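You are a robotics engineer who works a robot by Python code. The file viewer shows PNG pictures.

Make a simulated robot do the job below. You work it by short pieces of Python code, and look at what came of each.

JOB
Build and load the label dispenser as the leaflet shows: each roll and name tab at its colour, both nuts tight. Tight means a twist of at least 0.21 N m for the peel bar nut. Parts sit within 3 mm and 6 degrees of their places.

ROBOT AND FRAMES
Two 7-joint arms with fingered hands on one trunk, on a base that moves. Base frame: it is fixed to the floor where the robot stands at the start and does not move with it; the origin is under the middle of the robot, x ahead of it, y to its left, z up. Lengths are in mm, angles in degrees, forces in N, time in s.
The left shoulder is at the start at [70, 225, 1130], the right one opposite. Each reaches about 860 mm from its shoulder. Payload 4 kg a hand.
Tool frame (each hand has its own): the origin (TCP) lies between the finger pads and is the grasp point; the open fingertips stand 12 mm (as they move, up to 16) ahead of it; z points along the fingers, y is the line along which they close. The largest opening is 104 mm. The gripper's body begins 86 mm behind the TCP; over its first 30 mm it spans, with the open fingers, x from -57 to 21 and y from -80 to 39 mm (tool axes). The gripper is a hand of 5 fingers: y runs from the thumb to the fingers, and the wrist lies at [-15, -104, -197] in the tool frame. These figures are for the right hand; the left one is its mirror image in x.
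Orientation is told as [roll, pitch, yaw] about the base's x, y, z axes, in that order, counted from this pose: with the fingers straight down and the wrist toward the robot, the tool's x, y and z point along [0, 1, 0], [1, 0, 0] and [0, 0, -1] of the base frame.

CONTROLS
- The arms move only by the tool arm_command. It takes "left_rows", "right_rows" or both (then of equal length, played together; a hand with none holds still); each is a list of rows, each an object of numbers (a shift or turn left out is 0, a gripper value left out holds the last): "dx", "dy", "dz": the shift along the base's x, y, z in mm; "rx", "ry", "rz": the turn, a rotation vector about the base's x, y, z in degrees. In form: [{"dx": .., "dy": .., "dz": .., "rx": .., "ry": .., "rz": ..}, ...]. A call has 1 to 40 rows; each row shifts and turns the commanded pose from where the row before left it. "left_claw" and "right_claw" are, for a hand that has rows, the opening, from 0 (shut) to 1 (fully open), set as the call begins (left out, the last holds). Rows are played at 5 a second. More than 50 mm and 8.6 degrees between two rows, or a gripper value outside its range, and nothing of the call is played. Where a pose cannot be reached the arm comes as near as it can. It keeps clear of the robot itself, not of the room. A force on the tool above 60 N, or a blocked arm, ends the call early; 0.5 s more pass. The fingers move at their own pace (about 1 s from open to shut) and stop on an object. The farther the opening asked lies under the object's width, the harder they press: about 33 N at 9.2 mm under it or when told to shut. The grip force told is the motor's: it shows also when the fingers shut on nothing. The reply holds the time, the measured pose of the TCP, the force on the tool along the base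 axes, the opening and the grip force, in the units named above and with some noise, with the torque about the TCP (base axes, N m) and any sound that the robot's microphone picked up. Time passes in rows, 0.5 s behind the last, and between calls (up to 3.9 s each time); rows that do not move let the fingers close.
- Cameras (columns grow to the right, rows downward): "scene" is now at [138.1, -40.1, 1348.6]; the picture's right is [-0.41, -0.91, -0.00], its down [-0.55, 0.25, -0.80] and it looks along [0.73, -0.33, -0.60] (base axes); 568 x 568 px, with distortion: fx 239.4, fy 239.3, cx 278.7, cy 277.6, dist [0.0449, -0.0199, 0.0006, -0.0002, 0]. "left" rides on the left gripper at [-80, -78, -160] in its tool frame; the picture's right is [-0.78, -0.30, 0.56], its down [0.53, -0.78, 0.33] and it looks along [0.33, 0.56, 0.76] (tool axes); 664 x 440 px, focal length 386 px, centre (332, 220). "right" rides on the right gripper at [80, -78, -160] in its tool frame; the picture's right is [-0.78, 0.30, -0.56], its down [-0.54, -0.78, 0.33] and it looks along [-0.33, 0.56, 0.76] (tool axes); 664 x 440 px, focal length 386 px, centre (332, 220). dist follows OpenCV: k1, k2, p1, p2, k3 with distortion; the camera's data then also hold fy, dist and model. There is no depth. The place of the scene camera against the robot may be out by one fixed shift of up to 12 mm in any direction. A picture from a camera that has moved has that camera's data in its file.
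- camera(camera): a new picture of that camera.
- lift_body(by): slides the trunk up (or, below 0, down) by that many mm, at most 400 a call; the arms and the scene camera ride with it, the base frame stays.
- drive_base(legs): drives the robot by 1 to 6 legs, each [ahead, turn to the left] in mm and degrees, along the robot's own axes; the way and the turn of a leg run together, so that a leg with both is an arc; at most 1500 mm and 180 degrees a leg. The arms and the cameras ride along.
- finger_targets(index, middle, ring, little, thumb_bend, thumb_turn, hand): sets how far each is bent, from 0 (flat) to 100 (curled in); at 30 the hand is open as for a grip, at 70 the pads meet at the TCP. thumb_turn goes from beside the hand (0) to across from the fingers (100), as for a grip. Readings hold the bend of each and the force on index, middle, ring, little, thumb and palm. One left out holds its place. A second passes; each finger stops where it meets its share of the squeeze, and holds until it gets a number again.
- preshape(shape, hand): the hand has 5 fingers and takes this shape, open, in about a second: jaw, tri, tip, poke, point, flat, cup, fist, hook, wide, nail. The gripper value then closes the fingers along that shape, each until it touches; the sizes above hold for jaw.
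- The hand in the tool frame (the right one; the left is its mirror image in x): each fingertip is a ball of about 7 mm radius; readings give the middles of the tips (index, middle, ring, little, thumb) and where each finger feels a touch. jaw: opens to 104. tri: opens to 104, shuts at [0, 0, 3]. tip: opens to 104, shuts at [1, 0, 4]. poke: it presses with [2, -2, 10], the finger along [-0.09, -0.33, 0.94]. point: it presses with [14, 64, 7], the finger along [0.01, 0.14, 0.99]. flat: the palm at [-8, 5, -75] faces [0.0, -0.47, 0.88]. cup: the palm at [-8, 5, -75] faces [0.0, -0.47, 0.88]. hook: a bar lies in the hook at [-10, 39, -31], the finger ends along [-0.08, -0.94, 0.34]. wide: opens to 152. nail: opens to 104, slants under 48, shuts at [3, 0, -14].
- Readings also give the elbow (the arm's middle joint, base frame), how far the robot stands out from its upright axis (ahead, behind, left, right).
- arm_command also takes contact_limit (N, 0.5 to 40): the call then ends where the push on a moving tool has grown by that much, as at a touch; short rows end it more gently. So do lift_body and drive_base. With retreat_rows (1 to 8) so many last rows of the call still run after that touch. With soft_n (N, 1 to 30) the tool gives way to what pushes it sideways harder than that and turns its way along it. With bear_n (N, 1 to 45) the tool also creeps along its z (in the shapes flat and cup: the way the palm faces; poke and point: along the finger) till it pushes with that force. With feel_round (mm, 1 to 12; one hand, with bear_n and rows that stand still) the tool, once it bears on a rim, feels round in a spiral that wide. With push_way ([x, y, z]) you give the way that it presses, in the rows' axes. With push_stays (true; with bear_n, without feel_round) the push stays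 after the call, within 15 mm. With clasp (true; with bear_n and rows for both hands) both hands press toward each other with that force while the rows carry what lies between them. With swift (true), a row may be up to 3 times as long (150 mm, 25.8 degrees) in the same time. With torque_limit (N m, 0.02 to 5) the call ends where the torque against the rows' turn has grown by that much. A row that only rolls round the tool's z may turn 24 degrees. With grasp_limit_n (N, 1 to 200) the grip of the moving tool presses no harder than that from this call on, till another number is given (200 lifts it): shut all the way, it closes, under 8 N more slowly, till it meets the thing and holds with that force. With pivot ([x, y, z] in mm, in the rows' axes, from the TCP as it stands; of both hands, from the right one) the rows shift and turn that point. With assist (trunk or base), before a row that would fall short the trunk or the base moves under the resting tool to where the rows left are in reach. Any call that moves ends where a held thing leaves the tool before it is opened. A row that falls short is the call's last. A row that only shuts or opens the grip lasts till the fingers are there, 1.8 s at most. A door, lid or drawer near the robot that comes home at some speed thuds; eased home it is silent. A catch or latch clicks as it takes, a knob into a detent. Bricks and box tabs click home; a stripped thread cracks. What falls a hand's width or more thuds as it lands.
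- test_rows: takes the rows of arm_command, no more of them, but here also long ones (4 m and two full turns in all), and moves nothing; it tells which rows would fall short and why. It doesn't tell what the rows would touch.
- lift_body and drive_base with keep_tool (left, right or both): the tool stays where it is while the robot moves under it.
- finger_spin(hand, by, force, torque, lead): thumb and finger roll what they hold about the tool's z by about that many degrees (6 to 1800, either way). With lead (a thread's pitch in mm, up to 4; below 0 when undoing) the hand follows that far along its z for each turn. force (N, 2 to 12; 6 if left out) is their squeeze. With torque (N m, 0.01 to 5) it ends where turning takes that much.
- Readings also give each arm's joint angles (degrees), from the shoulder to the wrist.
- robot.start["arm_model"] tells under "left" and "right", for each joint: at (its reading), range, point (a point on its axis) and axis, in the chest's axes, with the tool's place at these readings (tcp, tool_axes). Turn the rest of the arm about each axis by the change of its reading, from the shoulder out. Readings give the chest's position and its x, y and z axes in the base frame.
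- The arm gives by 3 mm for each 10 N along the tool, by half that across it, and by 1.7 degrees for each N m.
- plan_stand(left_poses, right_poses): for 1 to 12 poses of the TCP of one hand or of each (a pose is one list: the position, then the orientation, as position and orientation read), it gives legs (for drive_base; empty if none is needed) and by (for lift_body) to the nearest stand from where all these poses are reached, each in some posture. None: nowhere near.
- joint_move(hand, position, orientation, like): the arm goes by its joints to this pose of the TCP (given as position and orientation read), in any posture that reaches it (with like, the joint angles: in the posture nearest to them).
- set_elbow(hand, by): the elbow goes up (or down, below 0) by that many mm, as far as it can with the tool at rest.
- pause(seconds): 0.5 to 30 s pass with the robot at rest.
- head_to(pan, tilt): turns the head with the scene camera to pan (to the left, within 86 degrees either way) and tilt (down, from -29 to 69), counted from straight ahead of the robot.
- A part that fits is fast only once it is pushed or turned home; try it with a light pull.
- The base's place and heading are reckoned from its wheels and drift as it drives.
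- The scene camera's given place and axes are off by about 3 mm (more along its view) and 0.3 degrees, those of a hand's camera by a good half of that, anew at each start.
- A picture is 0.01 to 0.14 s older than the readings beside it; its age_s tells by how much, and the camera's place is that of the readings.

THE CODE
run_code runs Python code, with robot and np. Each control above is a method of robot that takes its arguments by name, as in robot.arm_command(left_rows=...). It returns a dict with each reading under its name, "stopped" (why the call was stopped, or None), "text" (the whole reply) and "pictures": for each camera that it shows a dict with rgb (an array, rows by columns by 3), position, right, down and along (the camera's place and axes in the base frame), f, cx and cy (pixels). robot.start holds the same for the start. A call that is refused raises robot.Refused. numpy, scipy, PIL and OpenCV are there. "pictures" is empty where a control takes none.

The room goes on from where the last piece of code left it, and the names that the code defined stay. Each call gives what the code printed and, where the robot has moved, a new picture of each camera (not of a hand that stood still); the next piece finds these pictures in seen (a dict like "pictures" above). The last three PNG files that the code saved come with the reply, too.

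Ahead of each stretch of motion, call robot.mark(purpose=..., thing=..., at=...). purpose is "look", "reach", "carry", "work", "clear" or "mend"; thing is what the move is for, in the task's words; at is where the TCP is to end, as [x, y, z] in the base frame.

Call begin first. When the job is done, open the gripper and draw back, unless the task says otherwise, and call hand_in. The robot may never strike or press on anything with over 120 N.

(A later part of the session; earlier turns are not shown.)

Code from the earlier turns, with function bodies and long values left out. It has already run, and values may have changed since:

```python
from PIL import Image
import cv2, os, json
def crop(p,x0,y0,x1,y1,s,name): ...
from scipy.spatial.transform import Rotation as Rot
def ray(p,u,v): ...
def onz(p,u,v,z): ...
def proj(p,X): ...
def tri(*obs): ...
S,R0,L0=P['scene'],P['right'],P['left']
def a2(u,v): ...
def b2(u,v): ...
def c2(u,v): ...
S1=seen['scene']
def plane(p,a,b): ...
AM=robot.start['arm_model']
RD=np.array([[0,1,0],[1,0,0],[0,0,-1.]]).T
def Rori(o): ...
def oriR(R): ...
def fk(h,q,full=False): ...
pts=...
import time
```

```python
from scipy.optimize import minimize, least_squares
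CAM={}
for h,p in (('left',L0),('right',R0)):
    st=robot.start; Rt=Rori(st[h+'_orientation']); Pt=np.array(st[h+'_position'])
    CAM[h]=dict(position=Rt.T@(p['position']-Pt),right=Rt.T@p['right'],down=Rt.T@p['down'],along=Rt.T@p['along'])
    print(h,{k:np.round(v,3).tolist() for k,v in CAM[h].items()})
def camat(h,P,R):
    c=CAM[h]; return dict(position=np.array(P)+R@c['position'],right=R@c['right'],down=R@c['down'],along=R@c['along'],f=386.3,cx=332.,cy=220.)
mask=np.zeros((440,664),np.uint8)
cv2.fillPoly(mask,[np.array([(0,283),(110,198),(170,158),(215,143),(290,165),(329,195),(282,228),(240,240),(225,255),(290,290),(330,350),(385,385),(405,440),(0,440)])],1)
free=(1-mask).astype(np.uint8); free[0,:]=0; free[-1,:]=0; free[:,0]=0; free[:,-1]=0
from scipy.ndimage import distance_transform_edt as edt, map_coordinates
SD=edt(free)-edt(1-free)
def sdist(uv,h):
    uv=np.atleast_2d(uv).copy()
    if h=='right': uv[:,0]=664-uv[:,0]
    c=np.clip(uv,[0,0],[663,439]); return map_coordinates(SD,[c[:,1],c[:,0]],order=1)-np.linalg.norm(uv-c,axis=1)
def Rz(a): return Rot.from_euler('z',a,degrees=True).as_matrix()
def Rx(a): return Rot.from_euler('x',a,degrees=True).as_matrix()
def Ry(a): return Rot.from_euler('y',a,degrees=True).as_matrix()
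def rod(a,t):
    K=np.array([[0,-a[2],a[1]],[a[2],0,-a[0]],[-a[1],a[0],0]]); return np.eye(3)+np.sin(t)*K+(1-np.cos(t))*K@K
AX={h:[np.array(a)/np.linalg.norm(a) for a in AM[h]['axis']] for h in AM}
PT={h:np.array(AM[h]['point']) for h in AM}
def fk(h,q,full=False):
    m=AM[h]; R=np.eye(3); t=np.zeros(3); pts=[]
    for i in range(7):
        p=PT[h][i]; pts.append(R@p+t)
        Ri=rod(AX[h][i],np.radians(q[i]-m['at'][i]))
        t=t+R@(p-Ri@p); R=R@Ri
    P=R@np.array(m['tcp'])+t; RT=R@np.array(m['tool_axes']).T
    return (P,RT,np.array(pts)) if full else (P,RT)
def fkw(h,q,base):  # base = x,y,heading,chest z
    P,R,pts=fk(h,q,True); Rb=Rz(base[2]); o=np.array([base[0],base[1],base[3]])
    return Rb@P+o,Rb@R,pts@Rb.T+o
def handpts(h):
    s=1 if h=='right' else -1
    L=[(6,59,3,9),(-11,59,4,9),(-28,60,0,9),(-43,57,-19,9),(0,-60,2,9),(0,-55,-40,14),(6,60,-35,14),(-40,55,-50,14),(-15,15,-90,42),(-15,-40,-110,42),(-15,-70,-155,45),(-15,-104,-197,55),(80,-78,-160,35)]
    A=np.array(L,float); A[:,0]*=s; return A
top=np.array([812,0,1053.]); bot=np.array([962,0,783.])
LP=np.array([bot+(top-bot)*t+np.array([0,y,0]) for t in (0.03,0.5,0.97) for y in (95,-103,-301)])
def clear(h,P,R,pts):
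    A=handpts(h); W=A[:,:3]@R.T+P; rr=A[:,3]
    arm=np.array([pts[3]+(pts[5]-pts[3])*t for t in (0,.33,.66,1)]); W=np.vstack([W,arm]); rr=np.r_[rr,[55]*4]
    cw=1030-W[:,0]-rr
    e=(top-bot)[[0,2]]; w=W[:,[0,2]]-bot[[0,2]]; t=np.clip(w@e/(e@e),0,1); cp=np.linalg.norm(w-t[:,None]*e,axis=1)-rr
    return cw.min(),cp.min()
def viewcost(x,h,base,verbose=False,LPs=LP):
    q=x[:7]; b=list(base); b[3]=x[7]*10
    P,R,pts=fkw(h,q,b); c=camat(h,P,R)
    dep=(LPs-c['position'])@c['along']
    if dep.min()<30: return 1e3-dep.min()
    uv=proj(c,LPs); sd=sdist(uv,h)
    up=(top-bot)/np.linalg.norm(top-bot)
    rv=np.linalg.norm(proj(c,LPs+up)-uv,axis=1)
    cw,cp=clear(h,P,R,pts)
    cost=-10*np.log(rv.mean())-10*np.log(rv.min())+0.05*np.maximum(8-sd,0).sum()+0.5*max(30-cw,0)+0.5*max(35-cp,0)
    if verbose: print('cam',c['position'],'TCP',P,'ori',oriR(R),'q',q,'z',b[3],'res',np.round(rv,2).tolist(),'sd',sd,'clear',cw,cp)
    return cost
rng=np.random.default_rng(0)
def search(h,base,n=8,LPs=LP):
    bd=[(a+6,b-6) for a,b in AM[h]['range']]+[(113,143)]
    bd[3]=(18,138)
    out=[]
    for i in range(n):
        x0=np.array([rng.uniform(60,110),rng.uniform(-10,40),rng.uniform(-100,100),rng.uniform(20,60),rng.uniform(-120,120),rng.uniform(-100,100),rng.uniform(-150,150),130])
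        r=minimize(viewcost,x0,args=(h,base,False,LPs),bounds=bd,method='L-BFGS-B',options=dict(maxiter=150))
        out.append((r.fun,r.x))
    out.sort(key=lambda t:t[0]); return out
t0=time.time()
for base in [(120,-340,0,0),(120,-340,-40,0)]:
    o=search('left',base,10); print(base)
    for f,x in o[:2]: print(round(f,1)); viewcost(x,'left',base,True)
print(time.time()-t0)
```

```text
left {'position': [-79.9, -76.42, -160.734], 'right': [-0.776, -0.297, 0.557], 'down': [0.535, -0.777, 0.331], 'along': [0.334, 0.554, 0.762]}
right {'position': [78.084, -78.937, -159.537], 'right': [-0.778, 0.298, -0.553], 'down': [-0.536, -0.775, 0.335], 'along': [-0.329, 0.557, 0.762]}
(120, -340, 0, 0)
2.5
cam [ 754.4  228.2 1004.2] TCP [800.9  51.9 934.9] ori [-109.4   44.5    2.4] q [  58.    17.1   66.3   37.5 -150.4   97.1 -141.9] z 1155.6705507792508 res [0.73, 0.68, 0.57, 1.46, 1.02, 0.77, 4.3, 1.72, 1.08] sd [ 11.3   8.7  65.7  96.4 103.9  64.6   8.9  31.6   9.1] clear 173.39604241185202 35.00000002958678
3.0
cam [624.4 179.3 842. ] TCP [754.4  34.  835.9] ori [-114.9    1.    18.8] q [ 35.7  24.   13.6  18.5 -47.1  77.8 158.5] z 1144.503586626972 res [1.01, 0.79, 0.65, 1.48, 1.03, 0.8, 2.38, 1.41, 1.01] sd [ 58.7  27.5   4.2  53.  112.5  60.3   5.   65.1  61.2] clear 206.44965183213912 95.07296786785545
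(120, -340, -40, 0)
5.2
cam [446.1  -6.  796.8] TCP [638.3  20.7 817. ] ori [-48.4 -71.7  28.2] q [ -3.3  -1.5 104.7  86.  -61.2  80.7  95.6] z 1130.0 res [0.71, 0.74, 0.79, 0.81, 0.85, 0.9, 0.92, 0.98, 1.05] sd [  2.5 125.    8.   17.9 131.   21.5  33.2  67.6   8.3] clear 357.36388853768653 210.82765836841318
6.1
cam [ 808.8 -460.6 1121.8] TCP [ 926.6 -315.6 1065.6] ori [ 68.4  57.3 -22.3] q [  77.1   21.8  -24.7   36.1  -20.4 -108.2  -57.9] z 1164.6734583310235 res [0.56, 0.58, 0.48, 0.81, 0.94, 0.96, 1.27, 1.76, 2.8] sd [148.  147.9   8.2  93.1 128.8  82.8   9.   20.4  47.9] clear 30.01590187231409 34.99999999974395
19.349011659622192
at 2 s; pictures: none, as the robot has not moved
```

```python
nrm=np.array([0.874,0,0.486])
def viewcost(x,h,base,verbose=False,LPs=LP):
    q=x[:7]; b=list(base); b[3]=x[7]*10
    P,R,pts=fkw(h,q,b); c=camat(h,P,R)
    fr=(c['position']-bot)@nrm
    dep=(LPs-c['position'])@c['along']
    if dep.min()<30 or fr<10: return 200+max(30-dep.min(),0)+max(10-fr,0)
    uv=proj(c,LPs); sd=sdist(uv,h)
    up=(top-bot)/np.linalg.norm(top-bot)
    rv=np.linalg.norm(proj(c,LPs+up)-uv,axis=1)
    cw,cp=clear(h,P,R,pts)
    cost=-10*np.log(rv.mean())-10*np.log(rv.min())+0.05*np.maximum(8-sd,0).sum()+0.5*max(30-cw,0)+0.5*max(35-cp,0)
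    if verbose: print('cam',c['position'],'TCP',P,'ori',oriR(R),'q',q,'z',round(b[3]),'res',np.round(rv,2).tolist(),'sd',sd,'clear',round(cw),round(cp))
    return cost
t0=time.time(); RES={}
for base in [(120,-340,0,0),(120,-340,-40,0),(120,0,0,0)]:
  for h in ['left']+(['right'] if base[1]==0 else []):
    o=search(h,base,14); print(base,h); RES[base,h]=o
    for f,x in o[:3]: print(round(f,1),end=' '); viewcost(x,h,base,True)
print(time.time()-t0)
```

```text
(120, -340, 0, 0) left
11.2 cam [ 882.1 -308.9 1266.8] TCP [ 813.  -235.6 1099.7] ori [-5.3 -0.3 93.4] q [  81.   -17.   -28.1   18.   -11.6 -109.   111.2] z 1302 res [0.48, 0.47, 0.43, 0.64, 0.68, 0.72, 0.91, 1.08, 1.4] sd [100.3 128.5  15.1  68.1 126.3  44.9  23.5  33.9   7.7] clear 113 35
12.2 cam [ 917.6 -163.8 1297.6] TCP [ 825.  -152.2 1126.3] ori [ 4.8 28.4 79.2] q [  93.1  -11.7  101.4   18.    69.4   90.8 -109.3] z 1335 res [0.46, 0.41, 0.45, 0.68, 0.63, 0.74, 1.12, 1.09, 1.4] sd [ 11.4 109.4  31.5  26.9 110.2  61.   51.   19.2  -5.4] clear 78 35
14.4 cam [ 892.9   36.  1298.5] TCP [ 859.9  -47.8 1125.4] ori [-39.3  48.6  42.2] q [ 89.9   9.8  65.   18.  -35.7 -92.   45.9] z 1259 res [0.33, 0.33, 0.42, 0.59, 0.56, 0.66, 1.39, 1.11, 1.18] sd [ 68.3  36.  121.8  47.3  27.8 120.1  27.7  15.8  17.6] clear 103 35
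(120, -340, -40, 0) left
5.4 cam [ 965.2 -249.2 1226.2] TCP [ 853.1 -181.  1081.8] ori [20.5 30.7 60.1] q [  85.7   67.4  -80.9   54.9   76.7 -109.    74.1] z 1291 res [0.58, 0.59, 0.65, 0.78, 0.87, 1.06, 1.13, 1.39, 2.06] sd [40.9 63.6  8.  41.7 63.  33.4 13.3  8.4 13.2] clear 31 35
6.0 cam [ 953.6 -302.9 1215.5] TCP [ 851.5 -213.4 1075.4] ori [21.6 22.3 59.4] q [ 70.5  59.3 -84.2  53.2  73.6 -93.7  83.6] z 1430 res [0.56, 0.6, 0.65, 0.74, 0.86, 1.06, 1.02, 1.32, 2.06] sd [61.1 81.5  8.  33.8 53.1 57.8  9.2 10.1 18.9] clear 42 36
8.9 cam [ 943.5   54.9 1317.9] TCP [ 846.4  -46.1 1182.1] ori [ 24.7  30.2 139.9] q [ 95.1  81.6 -96.4  42.3 -78.8 109.  -51.7] z 1393 res [0.59, 0.56, 0.54, 0.82, 0.73, 0.69, 1.21, 1.01, 0.9] sd [  8.   51.8  78.3   8.  140.   54.5   8.  104.8   1. ] clear 50 86
(120, 0, 0, 0) left
10.2 cam [ 773.4  226.9 1142.7] TCP [ 921.5  111.7 1089.2] ori [  53.5   18.  -108.3] q [ 78.   16.1 -52.1  44.1 -95.9  61.4  61.1] z 1235 res [0.43, 0.54, 0.51, 0.8, 0.81, 0.7, 1.98, 1.37, 1.01] sd [43.4 79.3 54.7 97.6 51.6 30.2 39.3  7.2 -5.2] clear 80 54
12.0 cam [ 884.6  238.1 1238.3] TCP [ 862.8   69.5 1142.6] ori [ 44.8  51.6 173.4] q [ 88.  -11.7 100.8  20.5 114.4  89.8 -49.2] z 1361 res [0.57, 0.52, 0.46, 0.83, 0.69, 0.57, 1.35, 0.93, 0.71] sd [ 16.1 159.  131.4  57.3  89.1  71.5  57.7  26.5 -17.8] clear 109 35
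12.5 cam [ 813.8  283.3 1173.7] TCP [ 921.3  140.8 1095. ] ori [  52.    43.5 -133. ] q [ 86.7 -11.1 129.   30.2 -81.1 -58.  158.1] z 1399 res [0.45, 0.49, 0.46, 0.78, 0.72, 0.62, 1.66, 1.17, 0.89] sd [ 81.7  55.9  -4.9  85.7   7.8 -24.8  49.7  18.   16.2] clear 68 35
(120, 0, 0, 0) right
8.3 cam [ 784.9 -486.7 1122.1] TCP [ 721.6 -346.2 1003.7] ori [ 34.1  76.3 -56.5] q [  72.3    6.7   93.5   46.3  -49.  -108.    33.3] z 1315 res [0.57, 0.62, 0.59, 0.76, 0.91, 1.03, 1.07, 1.45, 2.18] sd [ 70.9 101.  -48.8  43.5  70.4  61.4   6.   23.9  68.7] clear 208 38
8.6 cam [ 870.2 -403.3 1240.7] TCP [ 804.3 -256.7 1131.3] ori [ -38.7   46.6 -155.5] q [ 90.1   3.9  95.3  20.7 107.3 108.9 -72.1] z 1328 res [0.52, 0.58, 0.61, 0.65, 0.76, 0.89, 0.82, 1.04, 1.43] sd [113.3  75.1   8.   79.7 150.7  55.9   7.7  55.9 106.2] clear 124 41
14.7 cam [ 775.9 -416.7 1258.4] TCP [ 734.8 -264.5 1144.7] ori [88.3 37.1 19.9] q [ 51.5  25.2  -1.9  28.6  83.2 -97.2  19.5] z 1429 res [0.42, 0.44, 0.37, 0.53, 0.6, 0.59, 0.69, 0.86, 1.06] sd [ 63.3  71.2  13.8  67.8  46.6  58.2 112.   42.7  25.4] clear 217 35
39.33025050163269
at 2 s; pictures: none, as the robot has not moved
```

```python
robot.mark(purpose="look",thing="floor on the way to the dispenser",at=[623,-5,1123])
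r=robot.head_to(pan=-75,tilt=38)
```

```text
at 4 s; pictures: scene
```

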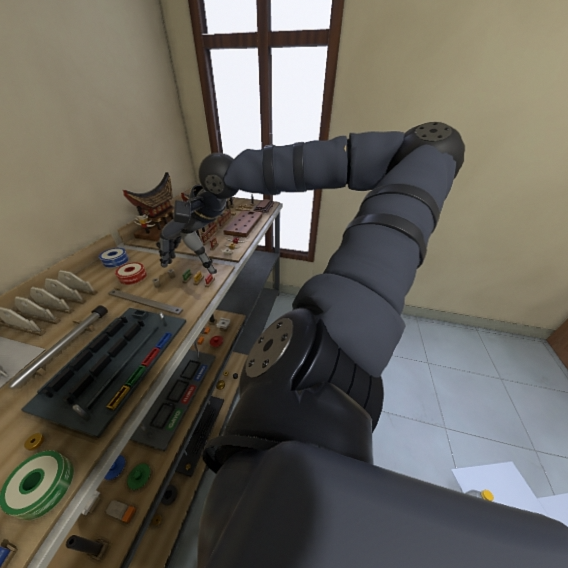

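```python
S2=seen['scene']
for uv in [(451,469),(512,461),(537,497),(568,492),(463,490),(487,495)]: print(uv,onz(S2,*uv,0),onz(S2,*uv,100))
print(onz(S,280,540,250),onz(S,280,540,300),onz(S,280,540,200))
for uv in [(330,400),(420,400),(450,470),(400,500),(370,550)]: print(uv,onz(S,*uv,0))
crop(S2,400,420,568,568,5,'a.png')
crop(S2,0,220,260,568,3,'b.png')
```

```text
(451, 469) [-579.5 -618.9    0. ] [-530.9 -579.9  100. ]
(512, 461) [-857.7 -723.1    0. ] [-788.5 -676.3  100. ]
(537, 497) [-907.9 -600.2    0. ] [-834.9 -562.5  100. ]
(568, 492) [-1052.4  -647.3     0. ] [-968.7 -606.1  100. ]
(463, 490) [-609.  -551.8    0. ] [-558.3 -517.7  100. ]
(487, 495) [-702.2 -558.7   -0. ] [-644.5 -524.1  100. ]
[244.7 -92.8 250. ] [239.8 -90.4 300. ] [249.5 -95.1 200. ]
(330, 400) [ 626.6 -572.9    0. ]
(420, 400) [  427.3 -1026.1     0. ]
(450, 470) [ 150.7 -887.3    0. ]
(400, 500) [ 167.2 -605.2   -0. ]
(370, 550) [ 108.1 -396.7    0. ]
at 4 s; pictures: a.png, b.png
```

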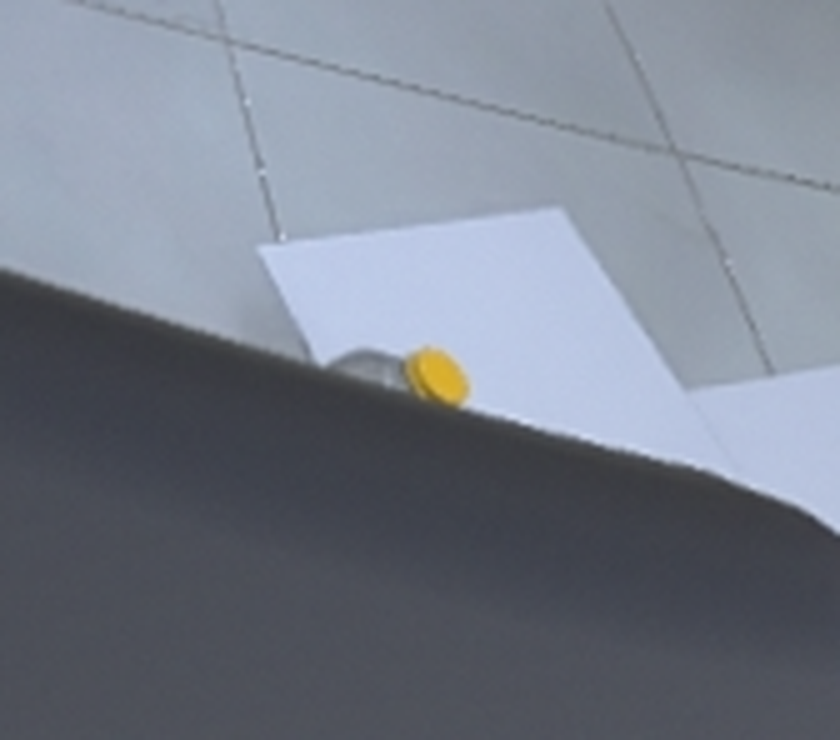

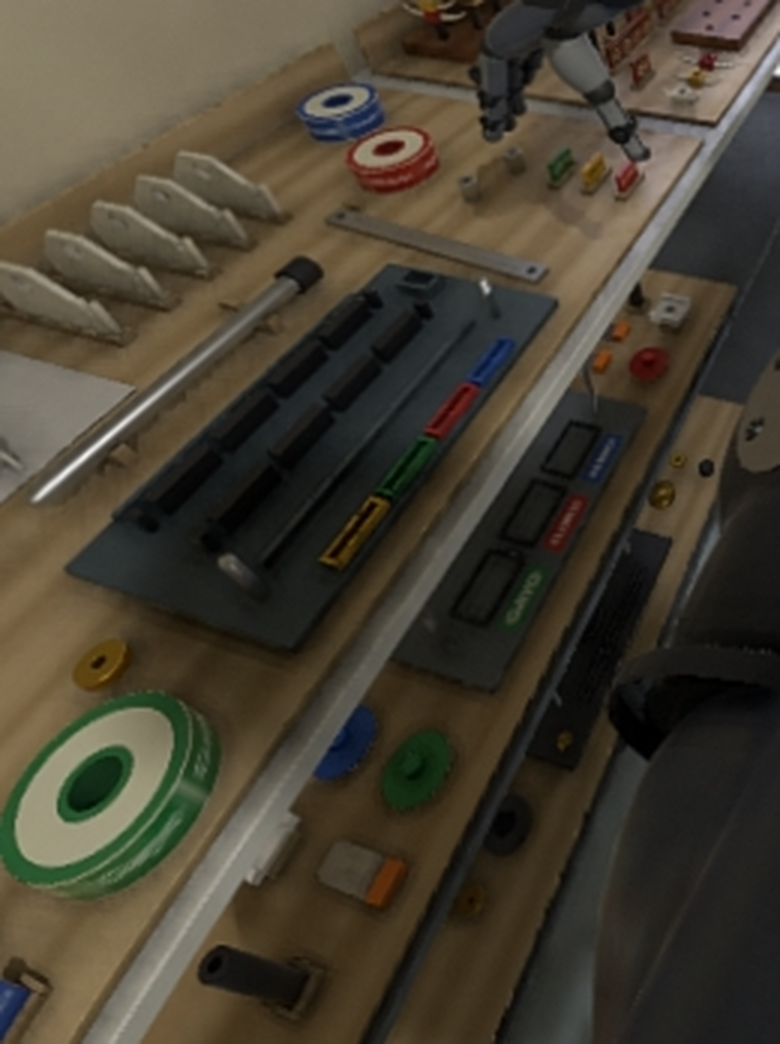

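```python
def brief(r,hands=('left','right')):
    s=f"t={r['time_s']} stopped={r['stopped']} base={r['robot x, y, heading']} chest={r['chest position']}"
    for h in hands:
        if h+'_position' in r:
            s+=f"\n {h}: P={r[h+'_position']} o={r[h+'_orientation']} F={r[h+'_ft_force']} M={r[h+'_moment']} w={r[h+'_grip_width']} gf={r[h+'_grip_force']} ff={r[h+'_finger forces']} q={r[h+'_joint angles']}"
    print(s)
robot.mark(purpose="look",thing="leaflet",at=[594,-744,1343])
r=robot.drive_base(legs=[[0,-70.5],[358,0],[0,30]]); brief(r)
r=robot.lift_body(by=220); brief(r)
r=robot.head_to(pan=38,tilt=52); brief(r); LAST=r
```

```text
t=11.4 stopped=None base=[113.9, -341.6, -41.2] chest=[113.8, -344.8, 1130.5]
 left: P=[578.2, -758.7, 1122.9] o=[0.0, 0.0, -41.1] F=[-0.1, -0.4, -0.2] M=[-0.04, 0.02, 0.01] w=103.7 gf=0.0 ff=[0.1, 0.1, 0.0, 0.0, 0.1, 0.1] q=[80.9, -5.1, -34.3, 74.8, 21.5, -113.6, 38.0]
 right: P=[84.4, -953.2, 1031.1] o=[0.1, 0.1, -41.2] F=[-0.5, -0.3, -0.3] M=[0.01, 0.0, 0.0] w=103.9 gf=0.0 ff=[0.0, 0.0, 0.1, 0.0, 0.0, 0.1] q=[42.1, 123.2, -42.5, 120.7, 107.8, -45.1, 8.8]
t=14.7 stopped=None base=[113.9, -341.6, -41.2] chest=[112.9, -346.1, 1349.9]
 left: P=[580.0, -759.9, 1342.5] o=[0.0, 0.1, -41.1] F=[0.6, 0.6, 0.0] M=[0.02, -0.02, -0.01] w=103.7 gf=0.0 ff=[0.1, 0.0, 0.0, 0.0, 0.0, 0.0] q=[80.8, -5.2, -34.2, 74.8, 21.4, -113.5, 38.0]
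 right: P=[83.6, -954.4, 1251.1] o=[0.1, 0.1, -41.2] F=[-0.1, 0.1, -0.1] M=[0.02, 0.01, 0.03] w=103.9 gf=0.0 ff=[0.1, 0.0, 0.1, 0.0, 0.1, 0.0] q=[42.1, 123.1, -42.6, 120.9, 107.6, -45.0, 9.0]
t=17.0 stopped=None base=[113.9, -341.6, -41.2] chest=[112.8, -345.8, 1349.9]
 left: P=[578.3, -758.4, 1342.4] o=[0.0, 0.0, -41.1] F=[0.5, 0.6, -0.2] M=[-0.04, 0.01, 0.02] w=103.7 gf=0.0 ff=[0.1, 0.1, 0.1, 0.0, 0.0, 0.0] q=[80.8, -5.2, -34.2, 74.7, 21.4, -113.6, 37.9]
 right: P=[83.7, -953.9, 1251.4] o=[0.1, 0.0, -41.2] F=[0.4, 0.4, -0.2] M=[0.0, 0.0, 0.04] w=103.9 gf=0.1 ff=[0.0, 0.0, 0.0, 0.0, 0.0, 0.0] q=[42.1, 123.2, -42.5, 120.8, 107.6, -45.0, 9.0]
at 17 s; pictures: scene, right, left
```

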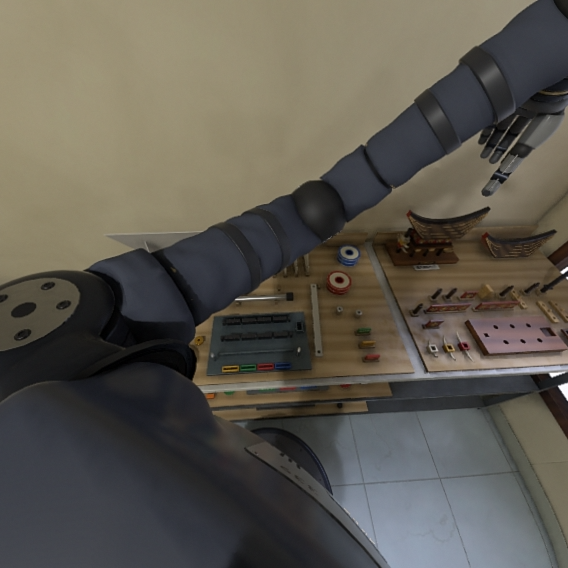

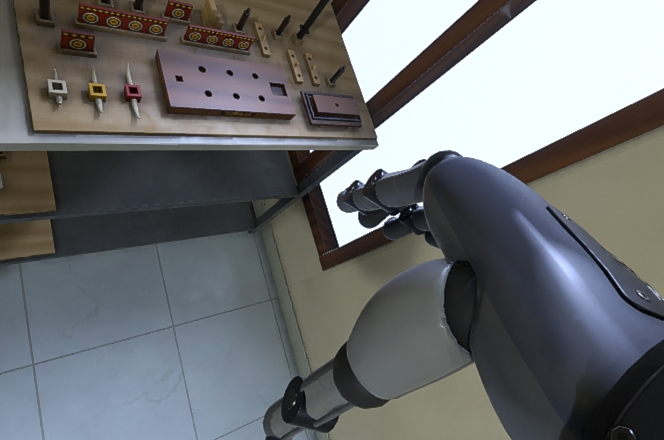

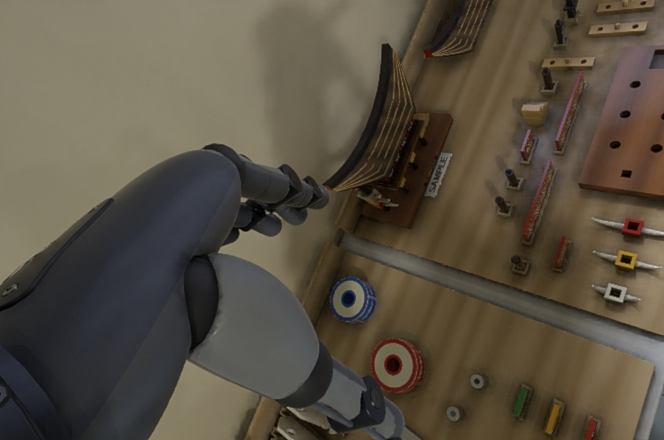

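```python
S3,L3=seen['scene'],seen['left']
print('top-left corner now',tri((S3,107,234),(S,*a2(28,197))), proj(S3,[807,105,1056]))
def getbase(r): 
    c=r['chest position']; return (c[0],c[1],r['robot x, y, heading'][2],c[2])
base=getbase(LAST)
def vc2(q,verbose=False):
    x=np.r_[q,base[3]/10]; c=viewcost(x,'left',base,verbose)
    P,R,pts=fkw('left',q,base); cw,cp=clear('left',P,R,pts)
    return c+0.5*max(48-cw,0)+0.5*max(55-cp,0)
bd=[(a+9,b-9) for a,b in AM['left']['range']]
best=min((minimize(vc2,np.array([75,60,-82,54,75,-100,80.])+rng.normal(0,10,7),bounds=bd,method='L-BFGS-B') for i in range(8)),key=lambda r:r.fun)
print(best.fun); vc2(best.x,True)
Pv,Rv,_=fkw('left',best.x,base)
def pose(h,r=None):
    r=r or LAST; return np.array(r[h+'_position'],float),Rori(r[h+'_orientation'])
def mkrows(P0,R0_,wps,v=40.,w=7.5,n=None,smooth=True):
    """wps: list of (P,R). piecewise path with rounded corners, resampled"""
    Ps=[np.array(P0,float)];Rs=[R0_]
    for P,R in wps:
        Ps.append(np.array(P,float)); Rs.append(Rs[-1] if R is None else R)
    dP=[];dR=[];seg=[]
    for i in range(len(wps)):
        d=Ps[i+1]-Ps[i]; rv=Rot.from_matrix(Rs[i+1]@Rs[i].T).as_rotvec(degrees=True)
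        vi=v[i] if hasattr(v,'__len__') else v
        seg.append(max(np.linalg.norm(d)/vi,np.linalg.norm(rv)/w,1e-6)); dP.append(d); dR.append(rv)
    ns=[max(1,int(np.ceil(s-1e-6))) for s in seg]
    if n is not None:
        while sum(ns)<n: ns[int(np.argmax([s/k for s,k in zip(seg,ns)]))]+=1
    rows=[]
    for d,rv,k in zip(dP,dR,ns):
        for j in range(k):
            rows.append(dict(zip(('dx','dy','dz','rx','ry','rz'),[float(t) for t in np.r_[d,rv]/k])))
    return rows
P0,Rr0=pose('left')
rows=mkrows(P0,Rr0,[(Pv+[-40,-60,110],Rot.from_rotvec(0.8*Rot.from_matrix(Rv@Rr0.T).as_rotvec()).as_matrix()@Rr0),(Pv,Rv)],v=[45,25])
print(len(rows)); t=robot.test_rows(left_rows=rows); print(t)
```

```text
top-left corner now (array([ 819.8,  106.4, 1048. ]), [3.5, 3.5]) [103.2 234. ]
8.649439684763609
cam [ 948.1 -314.4 1253.1] TCP [ 858.4 -232.9 1100.2] ori [15.5 23.1 56.2] q [ 85.7  66.4 -89.2  62.4  75.9 -99.7  84.8] z 1350 res [0.5, 0.51, 0.52, 0.68, 0.74, 0.84, 0.98, 1.18, 1.62] sd [ 77.3 105.7  72.9  16.3  31.5 112.    7.3   8.   57.9] clear 48 55
19
{'stopped': None, 'text': 'every row is in reach\nleft fingertips at the last pose, as now bent (base frame): [[892.0, -193.0, 1074.0], [880.0, -182.0, 1077.0], [869.0, -170.0, 1084.0], [865.0, -160.0, 1106.0], [828.0, -279.0, 1123.0]]', 'every row is in reach': '', 'left fingertips at the last pose, as now bent (base frame)': [[892.0, -193.0, 1074.0], [880.0, -182.0, 1077.0], [869.0, -170.0, 1084.0], [865.0, -160.0, 1106.0], [828.0, -279.0, 1123.0]], 'pictures': {}}
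at 17 s; pictures: scene
```

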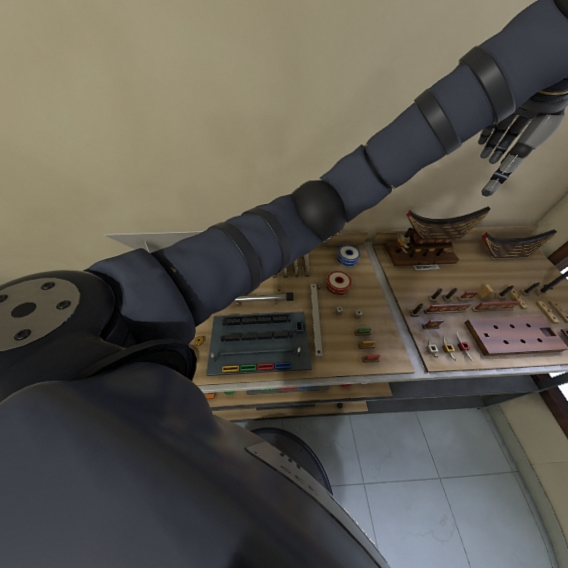

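```python
robot.mark(purpose="look",thing="leaflet",at=[float(x) for x in Pv])
r=robot.arm_command(left_rows=rows); LAST=r; brief(r,['left']); print(r['left_elbow'])
```

```text
t=21.3 stopped=None base=[113.9, -341.6, -41.2] chest=[112.2, -344.7, 1352.8]
 left: P=[859.5, -234.3, 1100.5] o=[15.6, 23.1, 56.1] F=[-0.4, -0.4, -0.9] M=[0.0, -0.06, -0.01] w=103.7 gf=0.0 ff=[0.1, 0.0, 0.1, 0.0, 0.0, 0.0] q=[82.4, 65.9, -84.3, 61.8, 73.7, -100.7, 84.2]
[620.0, -99.6, 1335.6]
at 21 s; pictures: scene, left
```

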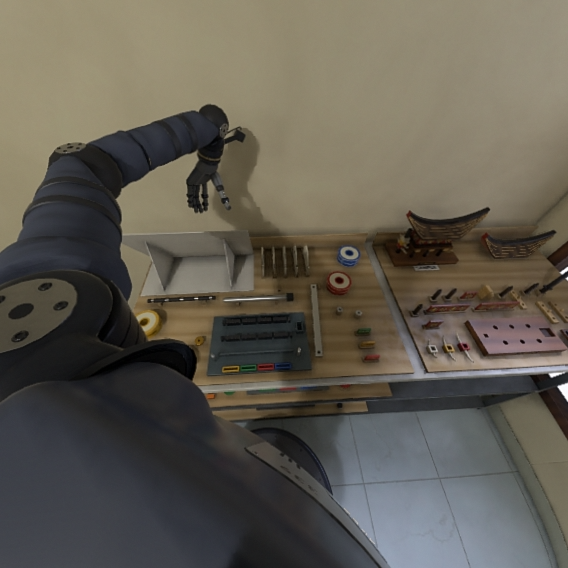

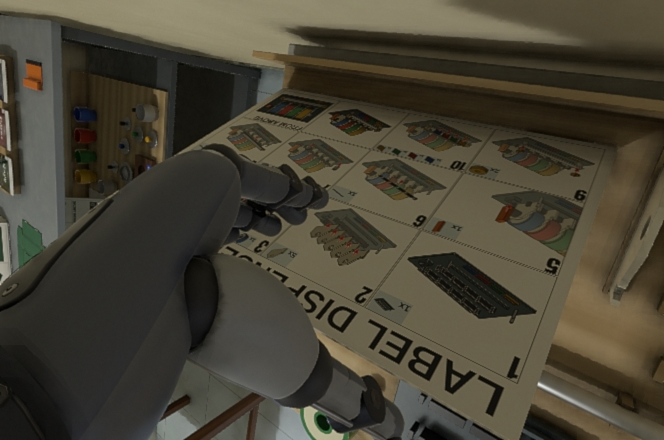

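```python
def shot(cam,n=1):
    ps=[robot.camera(camera=cam)['pictures'][cam] for i in range(n)]
    p=dict(ps[0]); p['rgb']=np.mean([np.asarray(q['rgb'],float) for q in ps],0)
    for k in ('position','right','down','along'): p[k]=np.mean([q[k] for q in ps],0)
    return p
LF1=shot('left',6); S4=seen['scene']
# corners of the panel: bottom right(y-), bottom left(y+), top(y-)
def onplane(p,u,v,o,n):
    oo,d=ray(p,u,v); return oo+d*((np.array(o)-oo)@n)/(d@n)
print(onz(LF1,617,147,785),onz(LF1,283,89,785))
print(tri((LF1,617,147),(S,*a2(590,283))))
def rectify(p,o,ex,ey,W,H,s,gain=1.0):
    U,V=np.meshgrid(np.arange(int(W*s))/s,np.arange(int(H*s))/s)
    X=np.array(o)+U.reshape(-1,1)*np.array(ex)+V.reshape(-1,1)*np.array(ey)
    uv=proj(p,X).astype(np.float32)
    im=cv2.remap(np.asarray(p['rgb'],np.float32),uv[:,0].reshape(U.shape),uv[:,1].reshape(U.shape),cv2.INTER_CUBIC)
    return np.clip(im*gain,0,255).astype(np.uint8)
top=np.array([818,0,1050.]); bot=np.array([965,0,785.]); dn=(bot-top)/np.linalg.norm(bot-top)
im=rectify(LF1,top+[0,-330,0]-dn*10,[0,1,0],dn,460,340,3.2,2.0); Image.fromarray(im).save('a.png')
```

```text
[ 955.6 -326.7  785. ] [950.9 108.4 785. ]
(array([ 957.8, -319.6,  790.9]), [7.4, 7.4])
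at 21 s; pictures: a.png
```

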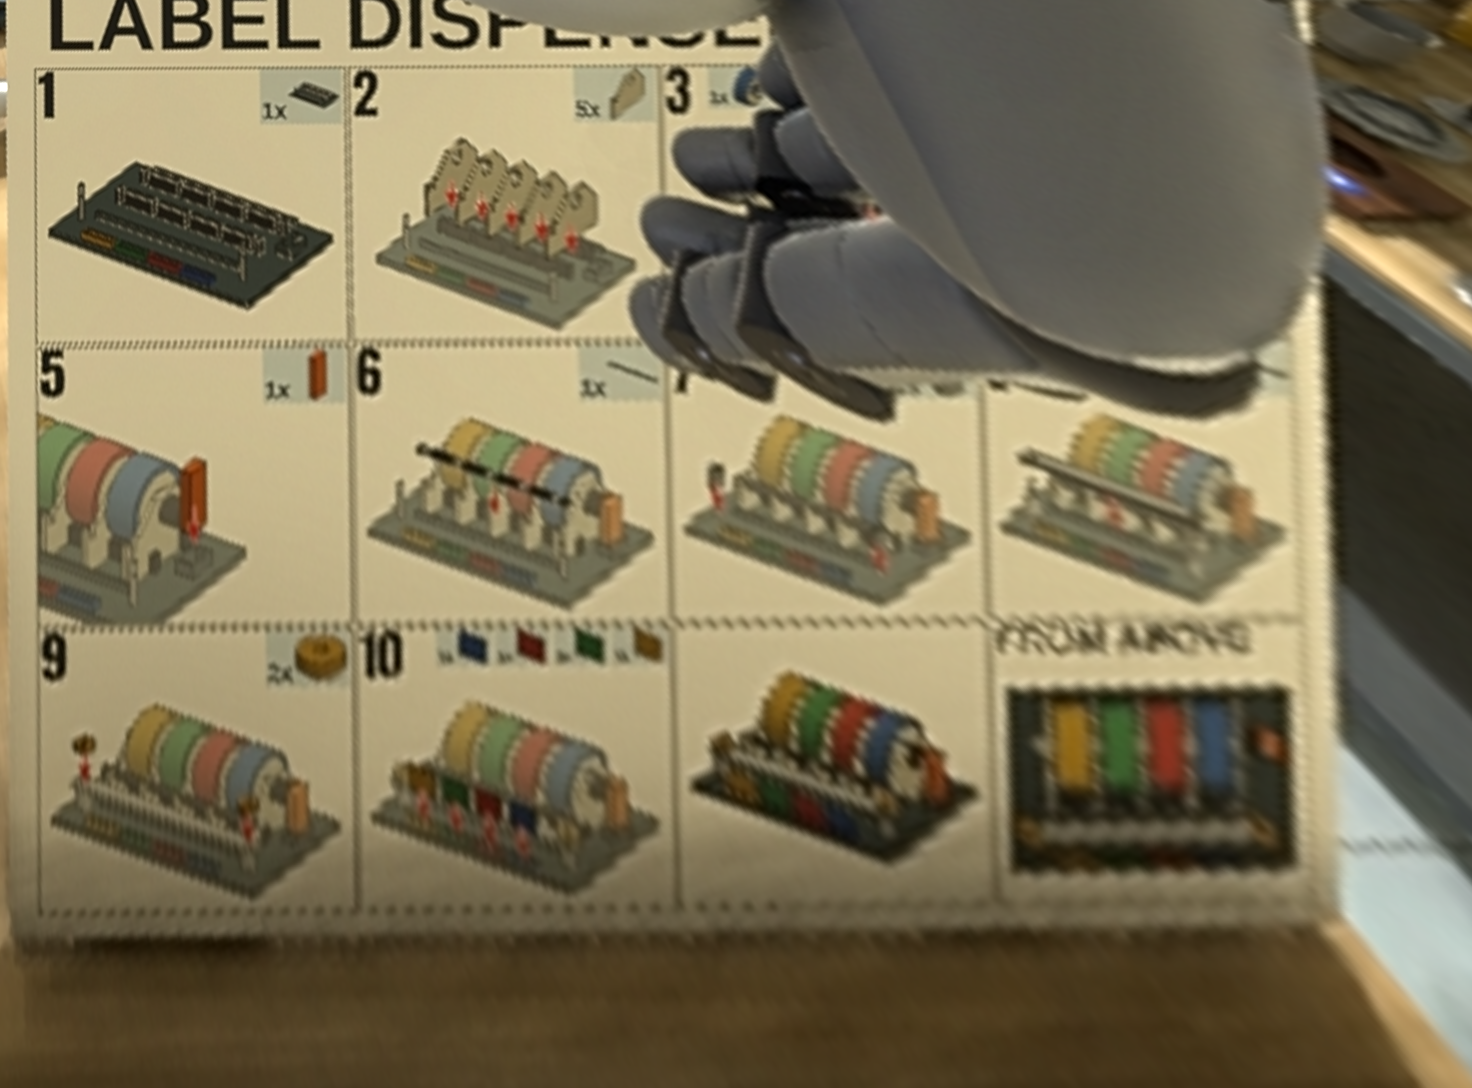

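```python
P0,Rr0=pose('left')
rows=mkrows(P0,Rr0,[(P0+[-5,200,0],Rr0)],v=40)
t=robot.test_rows(left_rows=rows); print(t['text'])
if t['text'].startswith('every'):
    robot.mark(purpose="look",thing="leaflet",at=[float(x) for x in P0+[-5,200,0]])
    r=robot.arm_command(left_rows=rows); LAST=r; brief(r,['left'])
    LF2=shot('left',6)
    im=rectify(LF2,top+[0,-330,0]-dn*40,[0,1,0],dn,460,350,3.2,2.0); Image.fromarray(im).save('a.png')
```

```text
every row is in reach
left fingertips at the last pose, as now bent (base frame): [[887.0, 6.0, 1074.0], [875.0, 18.0, 1077.0], [865.0, 30.0, 1084.0], [860.0, 40.0, 1106.0], [823.0, -79.0, 1123.0]]
t=23.0 stopped=None base=[113.9, -341.6, -41.2] chest=[112.3, -343.1, 1352.3]
 left: P=[854.4, -32.6, 1102.4] o=[15.5, 23.1, 56.0] F=[-0.4, 0.1, 0.8] M=[0.01, -0.02, -0.01] w=103.7 gf=0.0 ff=[0.1, 0.0, 0.1, 0.0, 0.1, 0.0] q=[77.9, 83.6, -82.1, 57.0, 73.2, -92.8, 62.9]
at 23 s; pictures: scene, left, a.png
```

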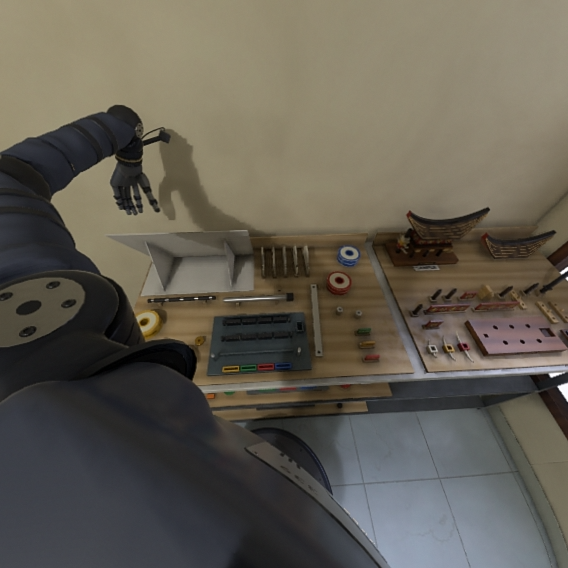

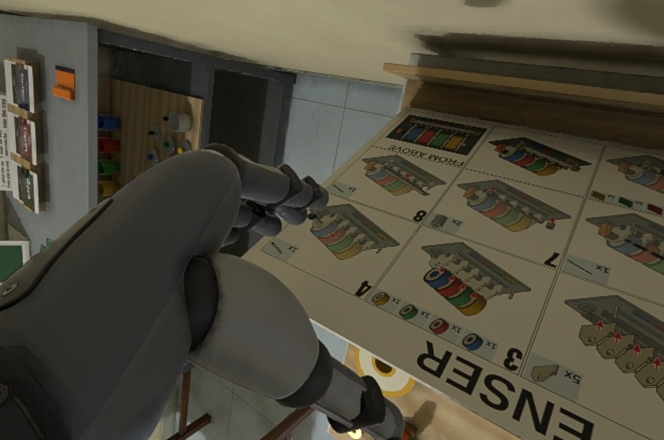

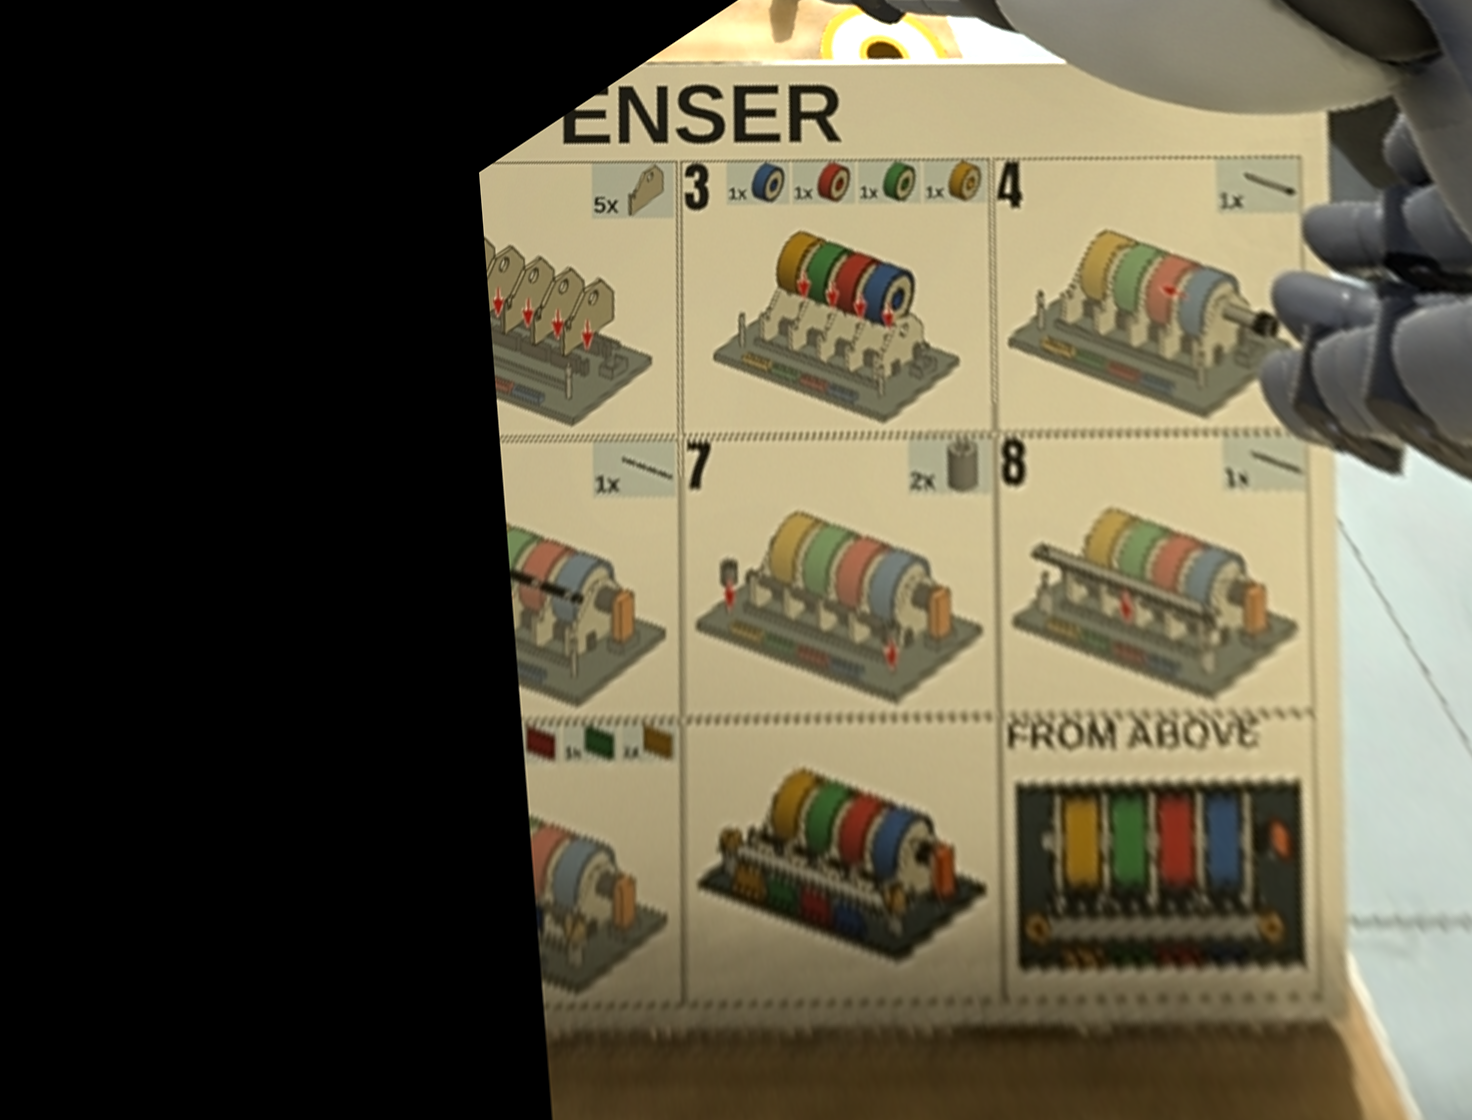

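```python
o1=top+[0,-330,0]
im=rectify(LF2,o1+[0,150,0]+dn*5,[0,1,0],dn,260,95,6,2.0); Image.fromarray(im).save('a.png')
im=rectify(LF1,o1+[0,105,0]+dn*5,[0,1,0],dn,105,95,10,2.0); Image.fromarray(im).save('b.png')
im=rectify(LF1,o1+[0,5,0]+dn*5,[0,1,0],dn,205,185,6,2.0); Image.fromarray(im).save('c.png')
```

```text
at 23 s; pictures: a.png, b.png, c.png
```

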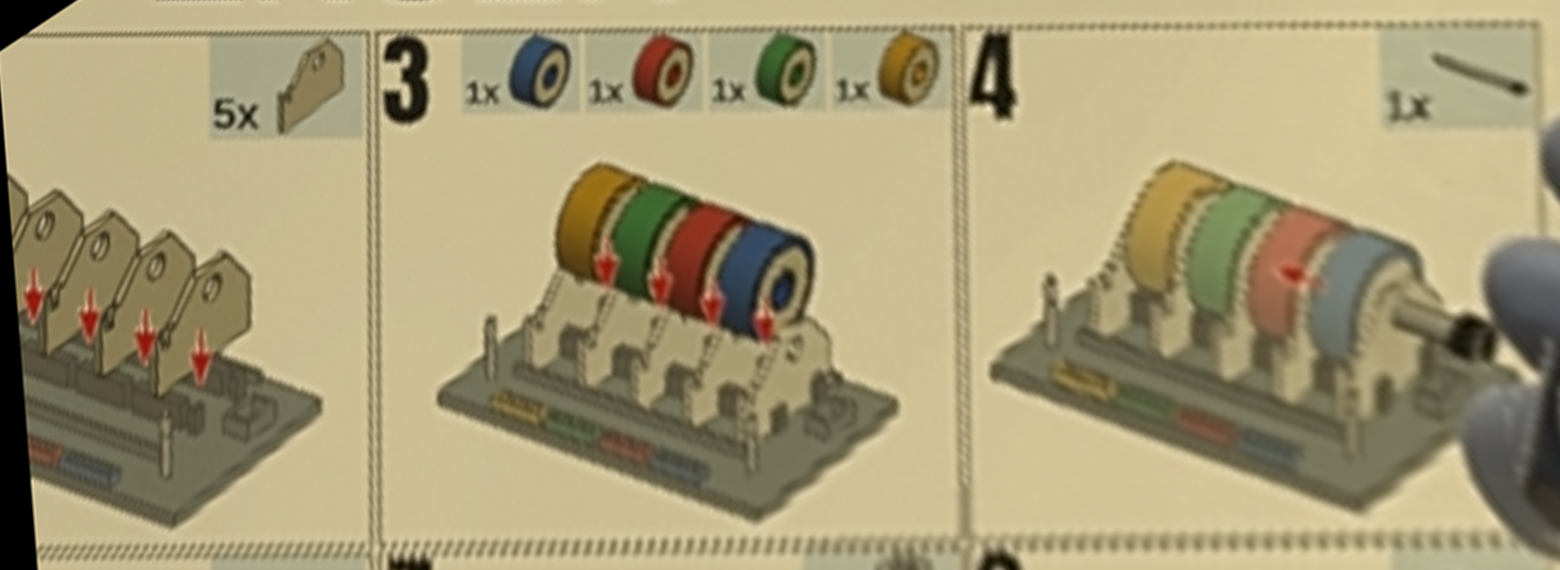

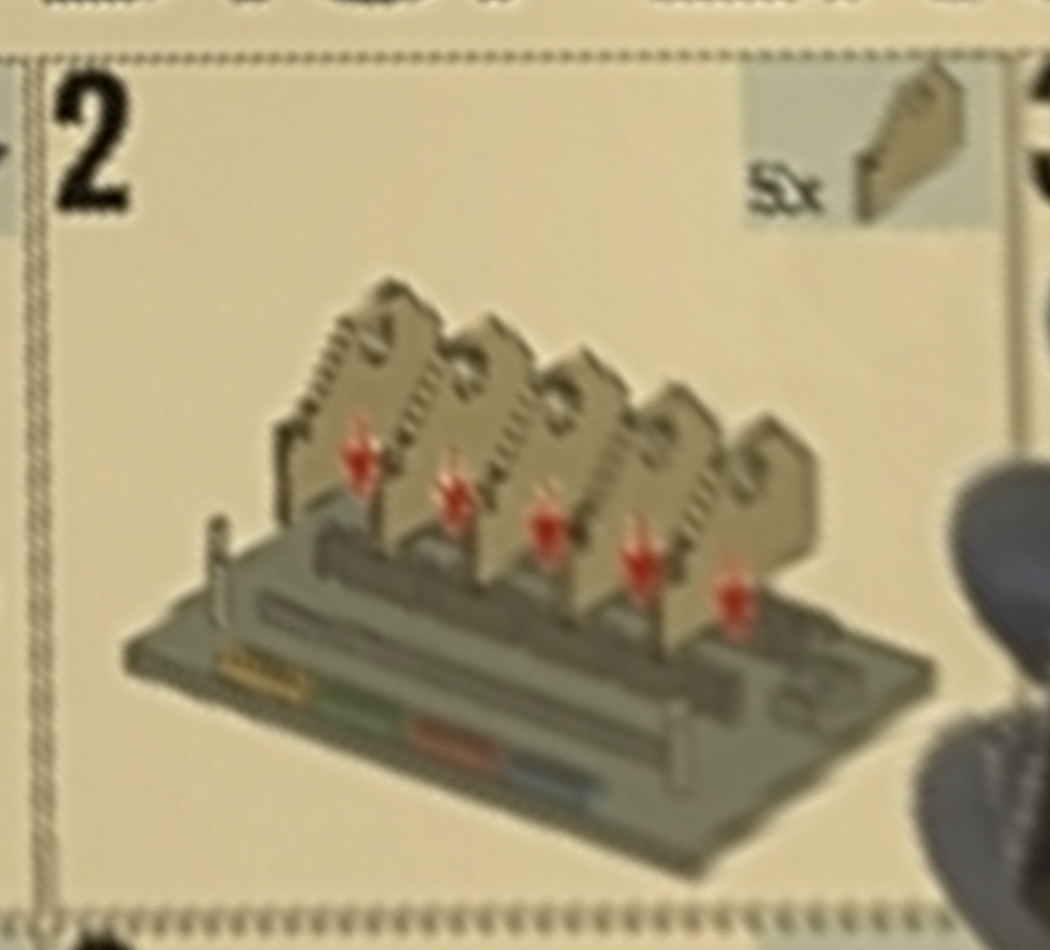

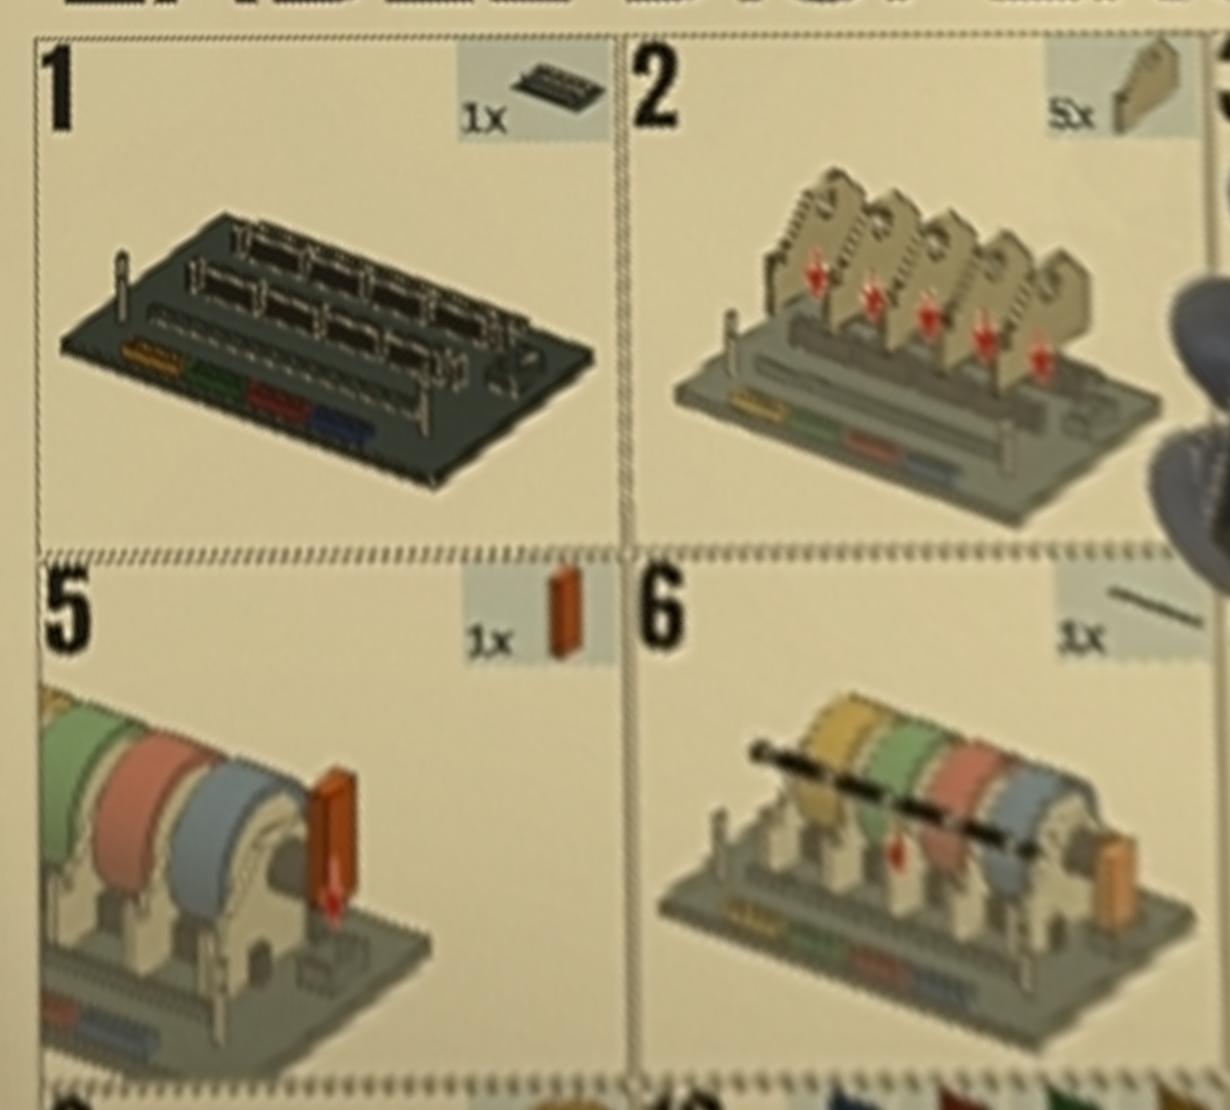

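```python
S4=shot('scene',6)
crop(S4,190,225,400,390,6,'a.png')
crop(R0,250,0,430,115,7,'b.png')
crop(S2,0,255,110,345,10,'c.png')
```

```text
at 23 s; pictures: a.png, b.png, c.png
```

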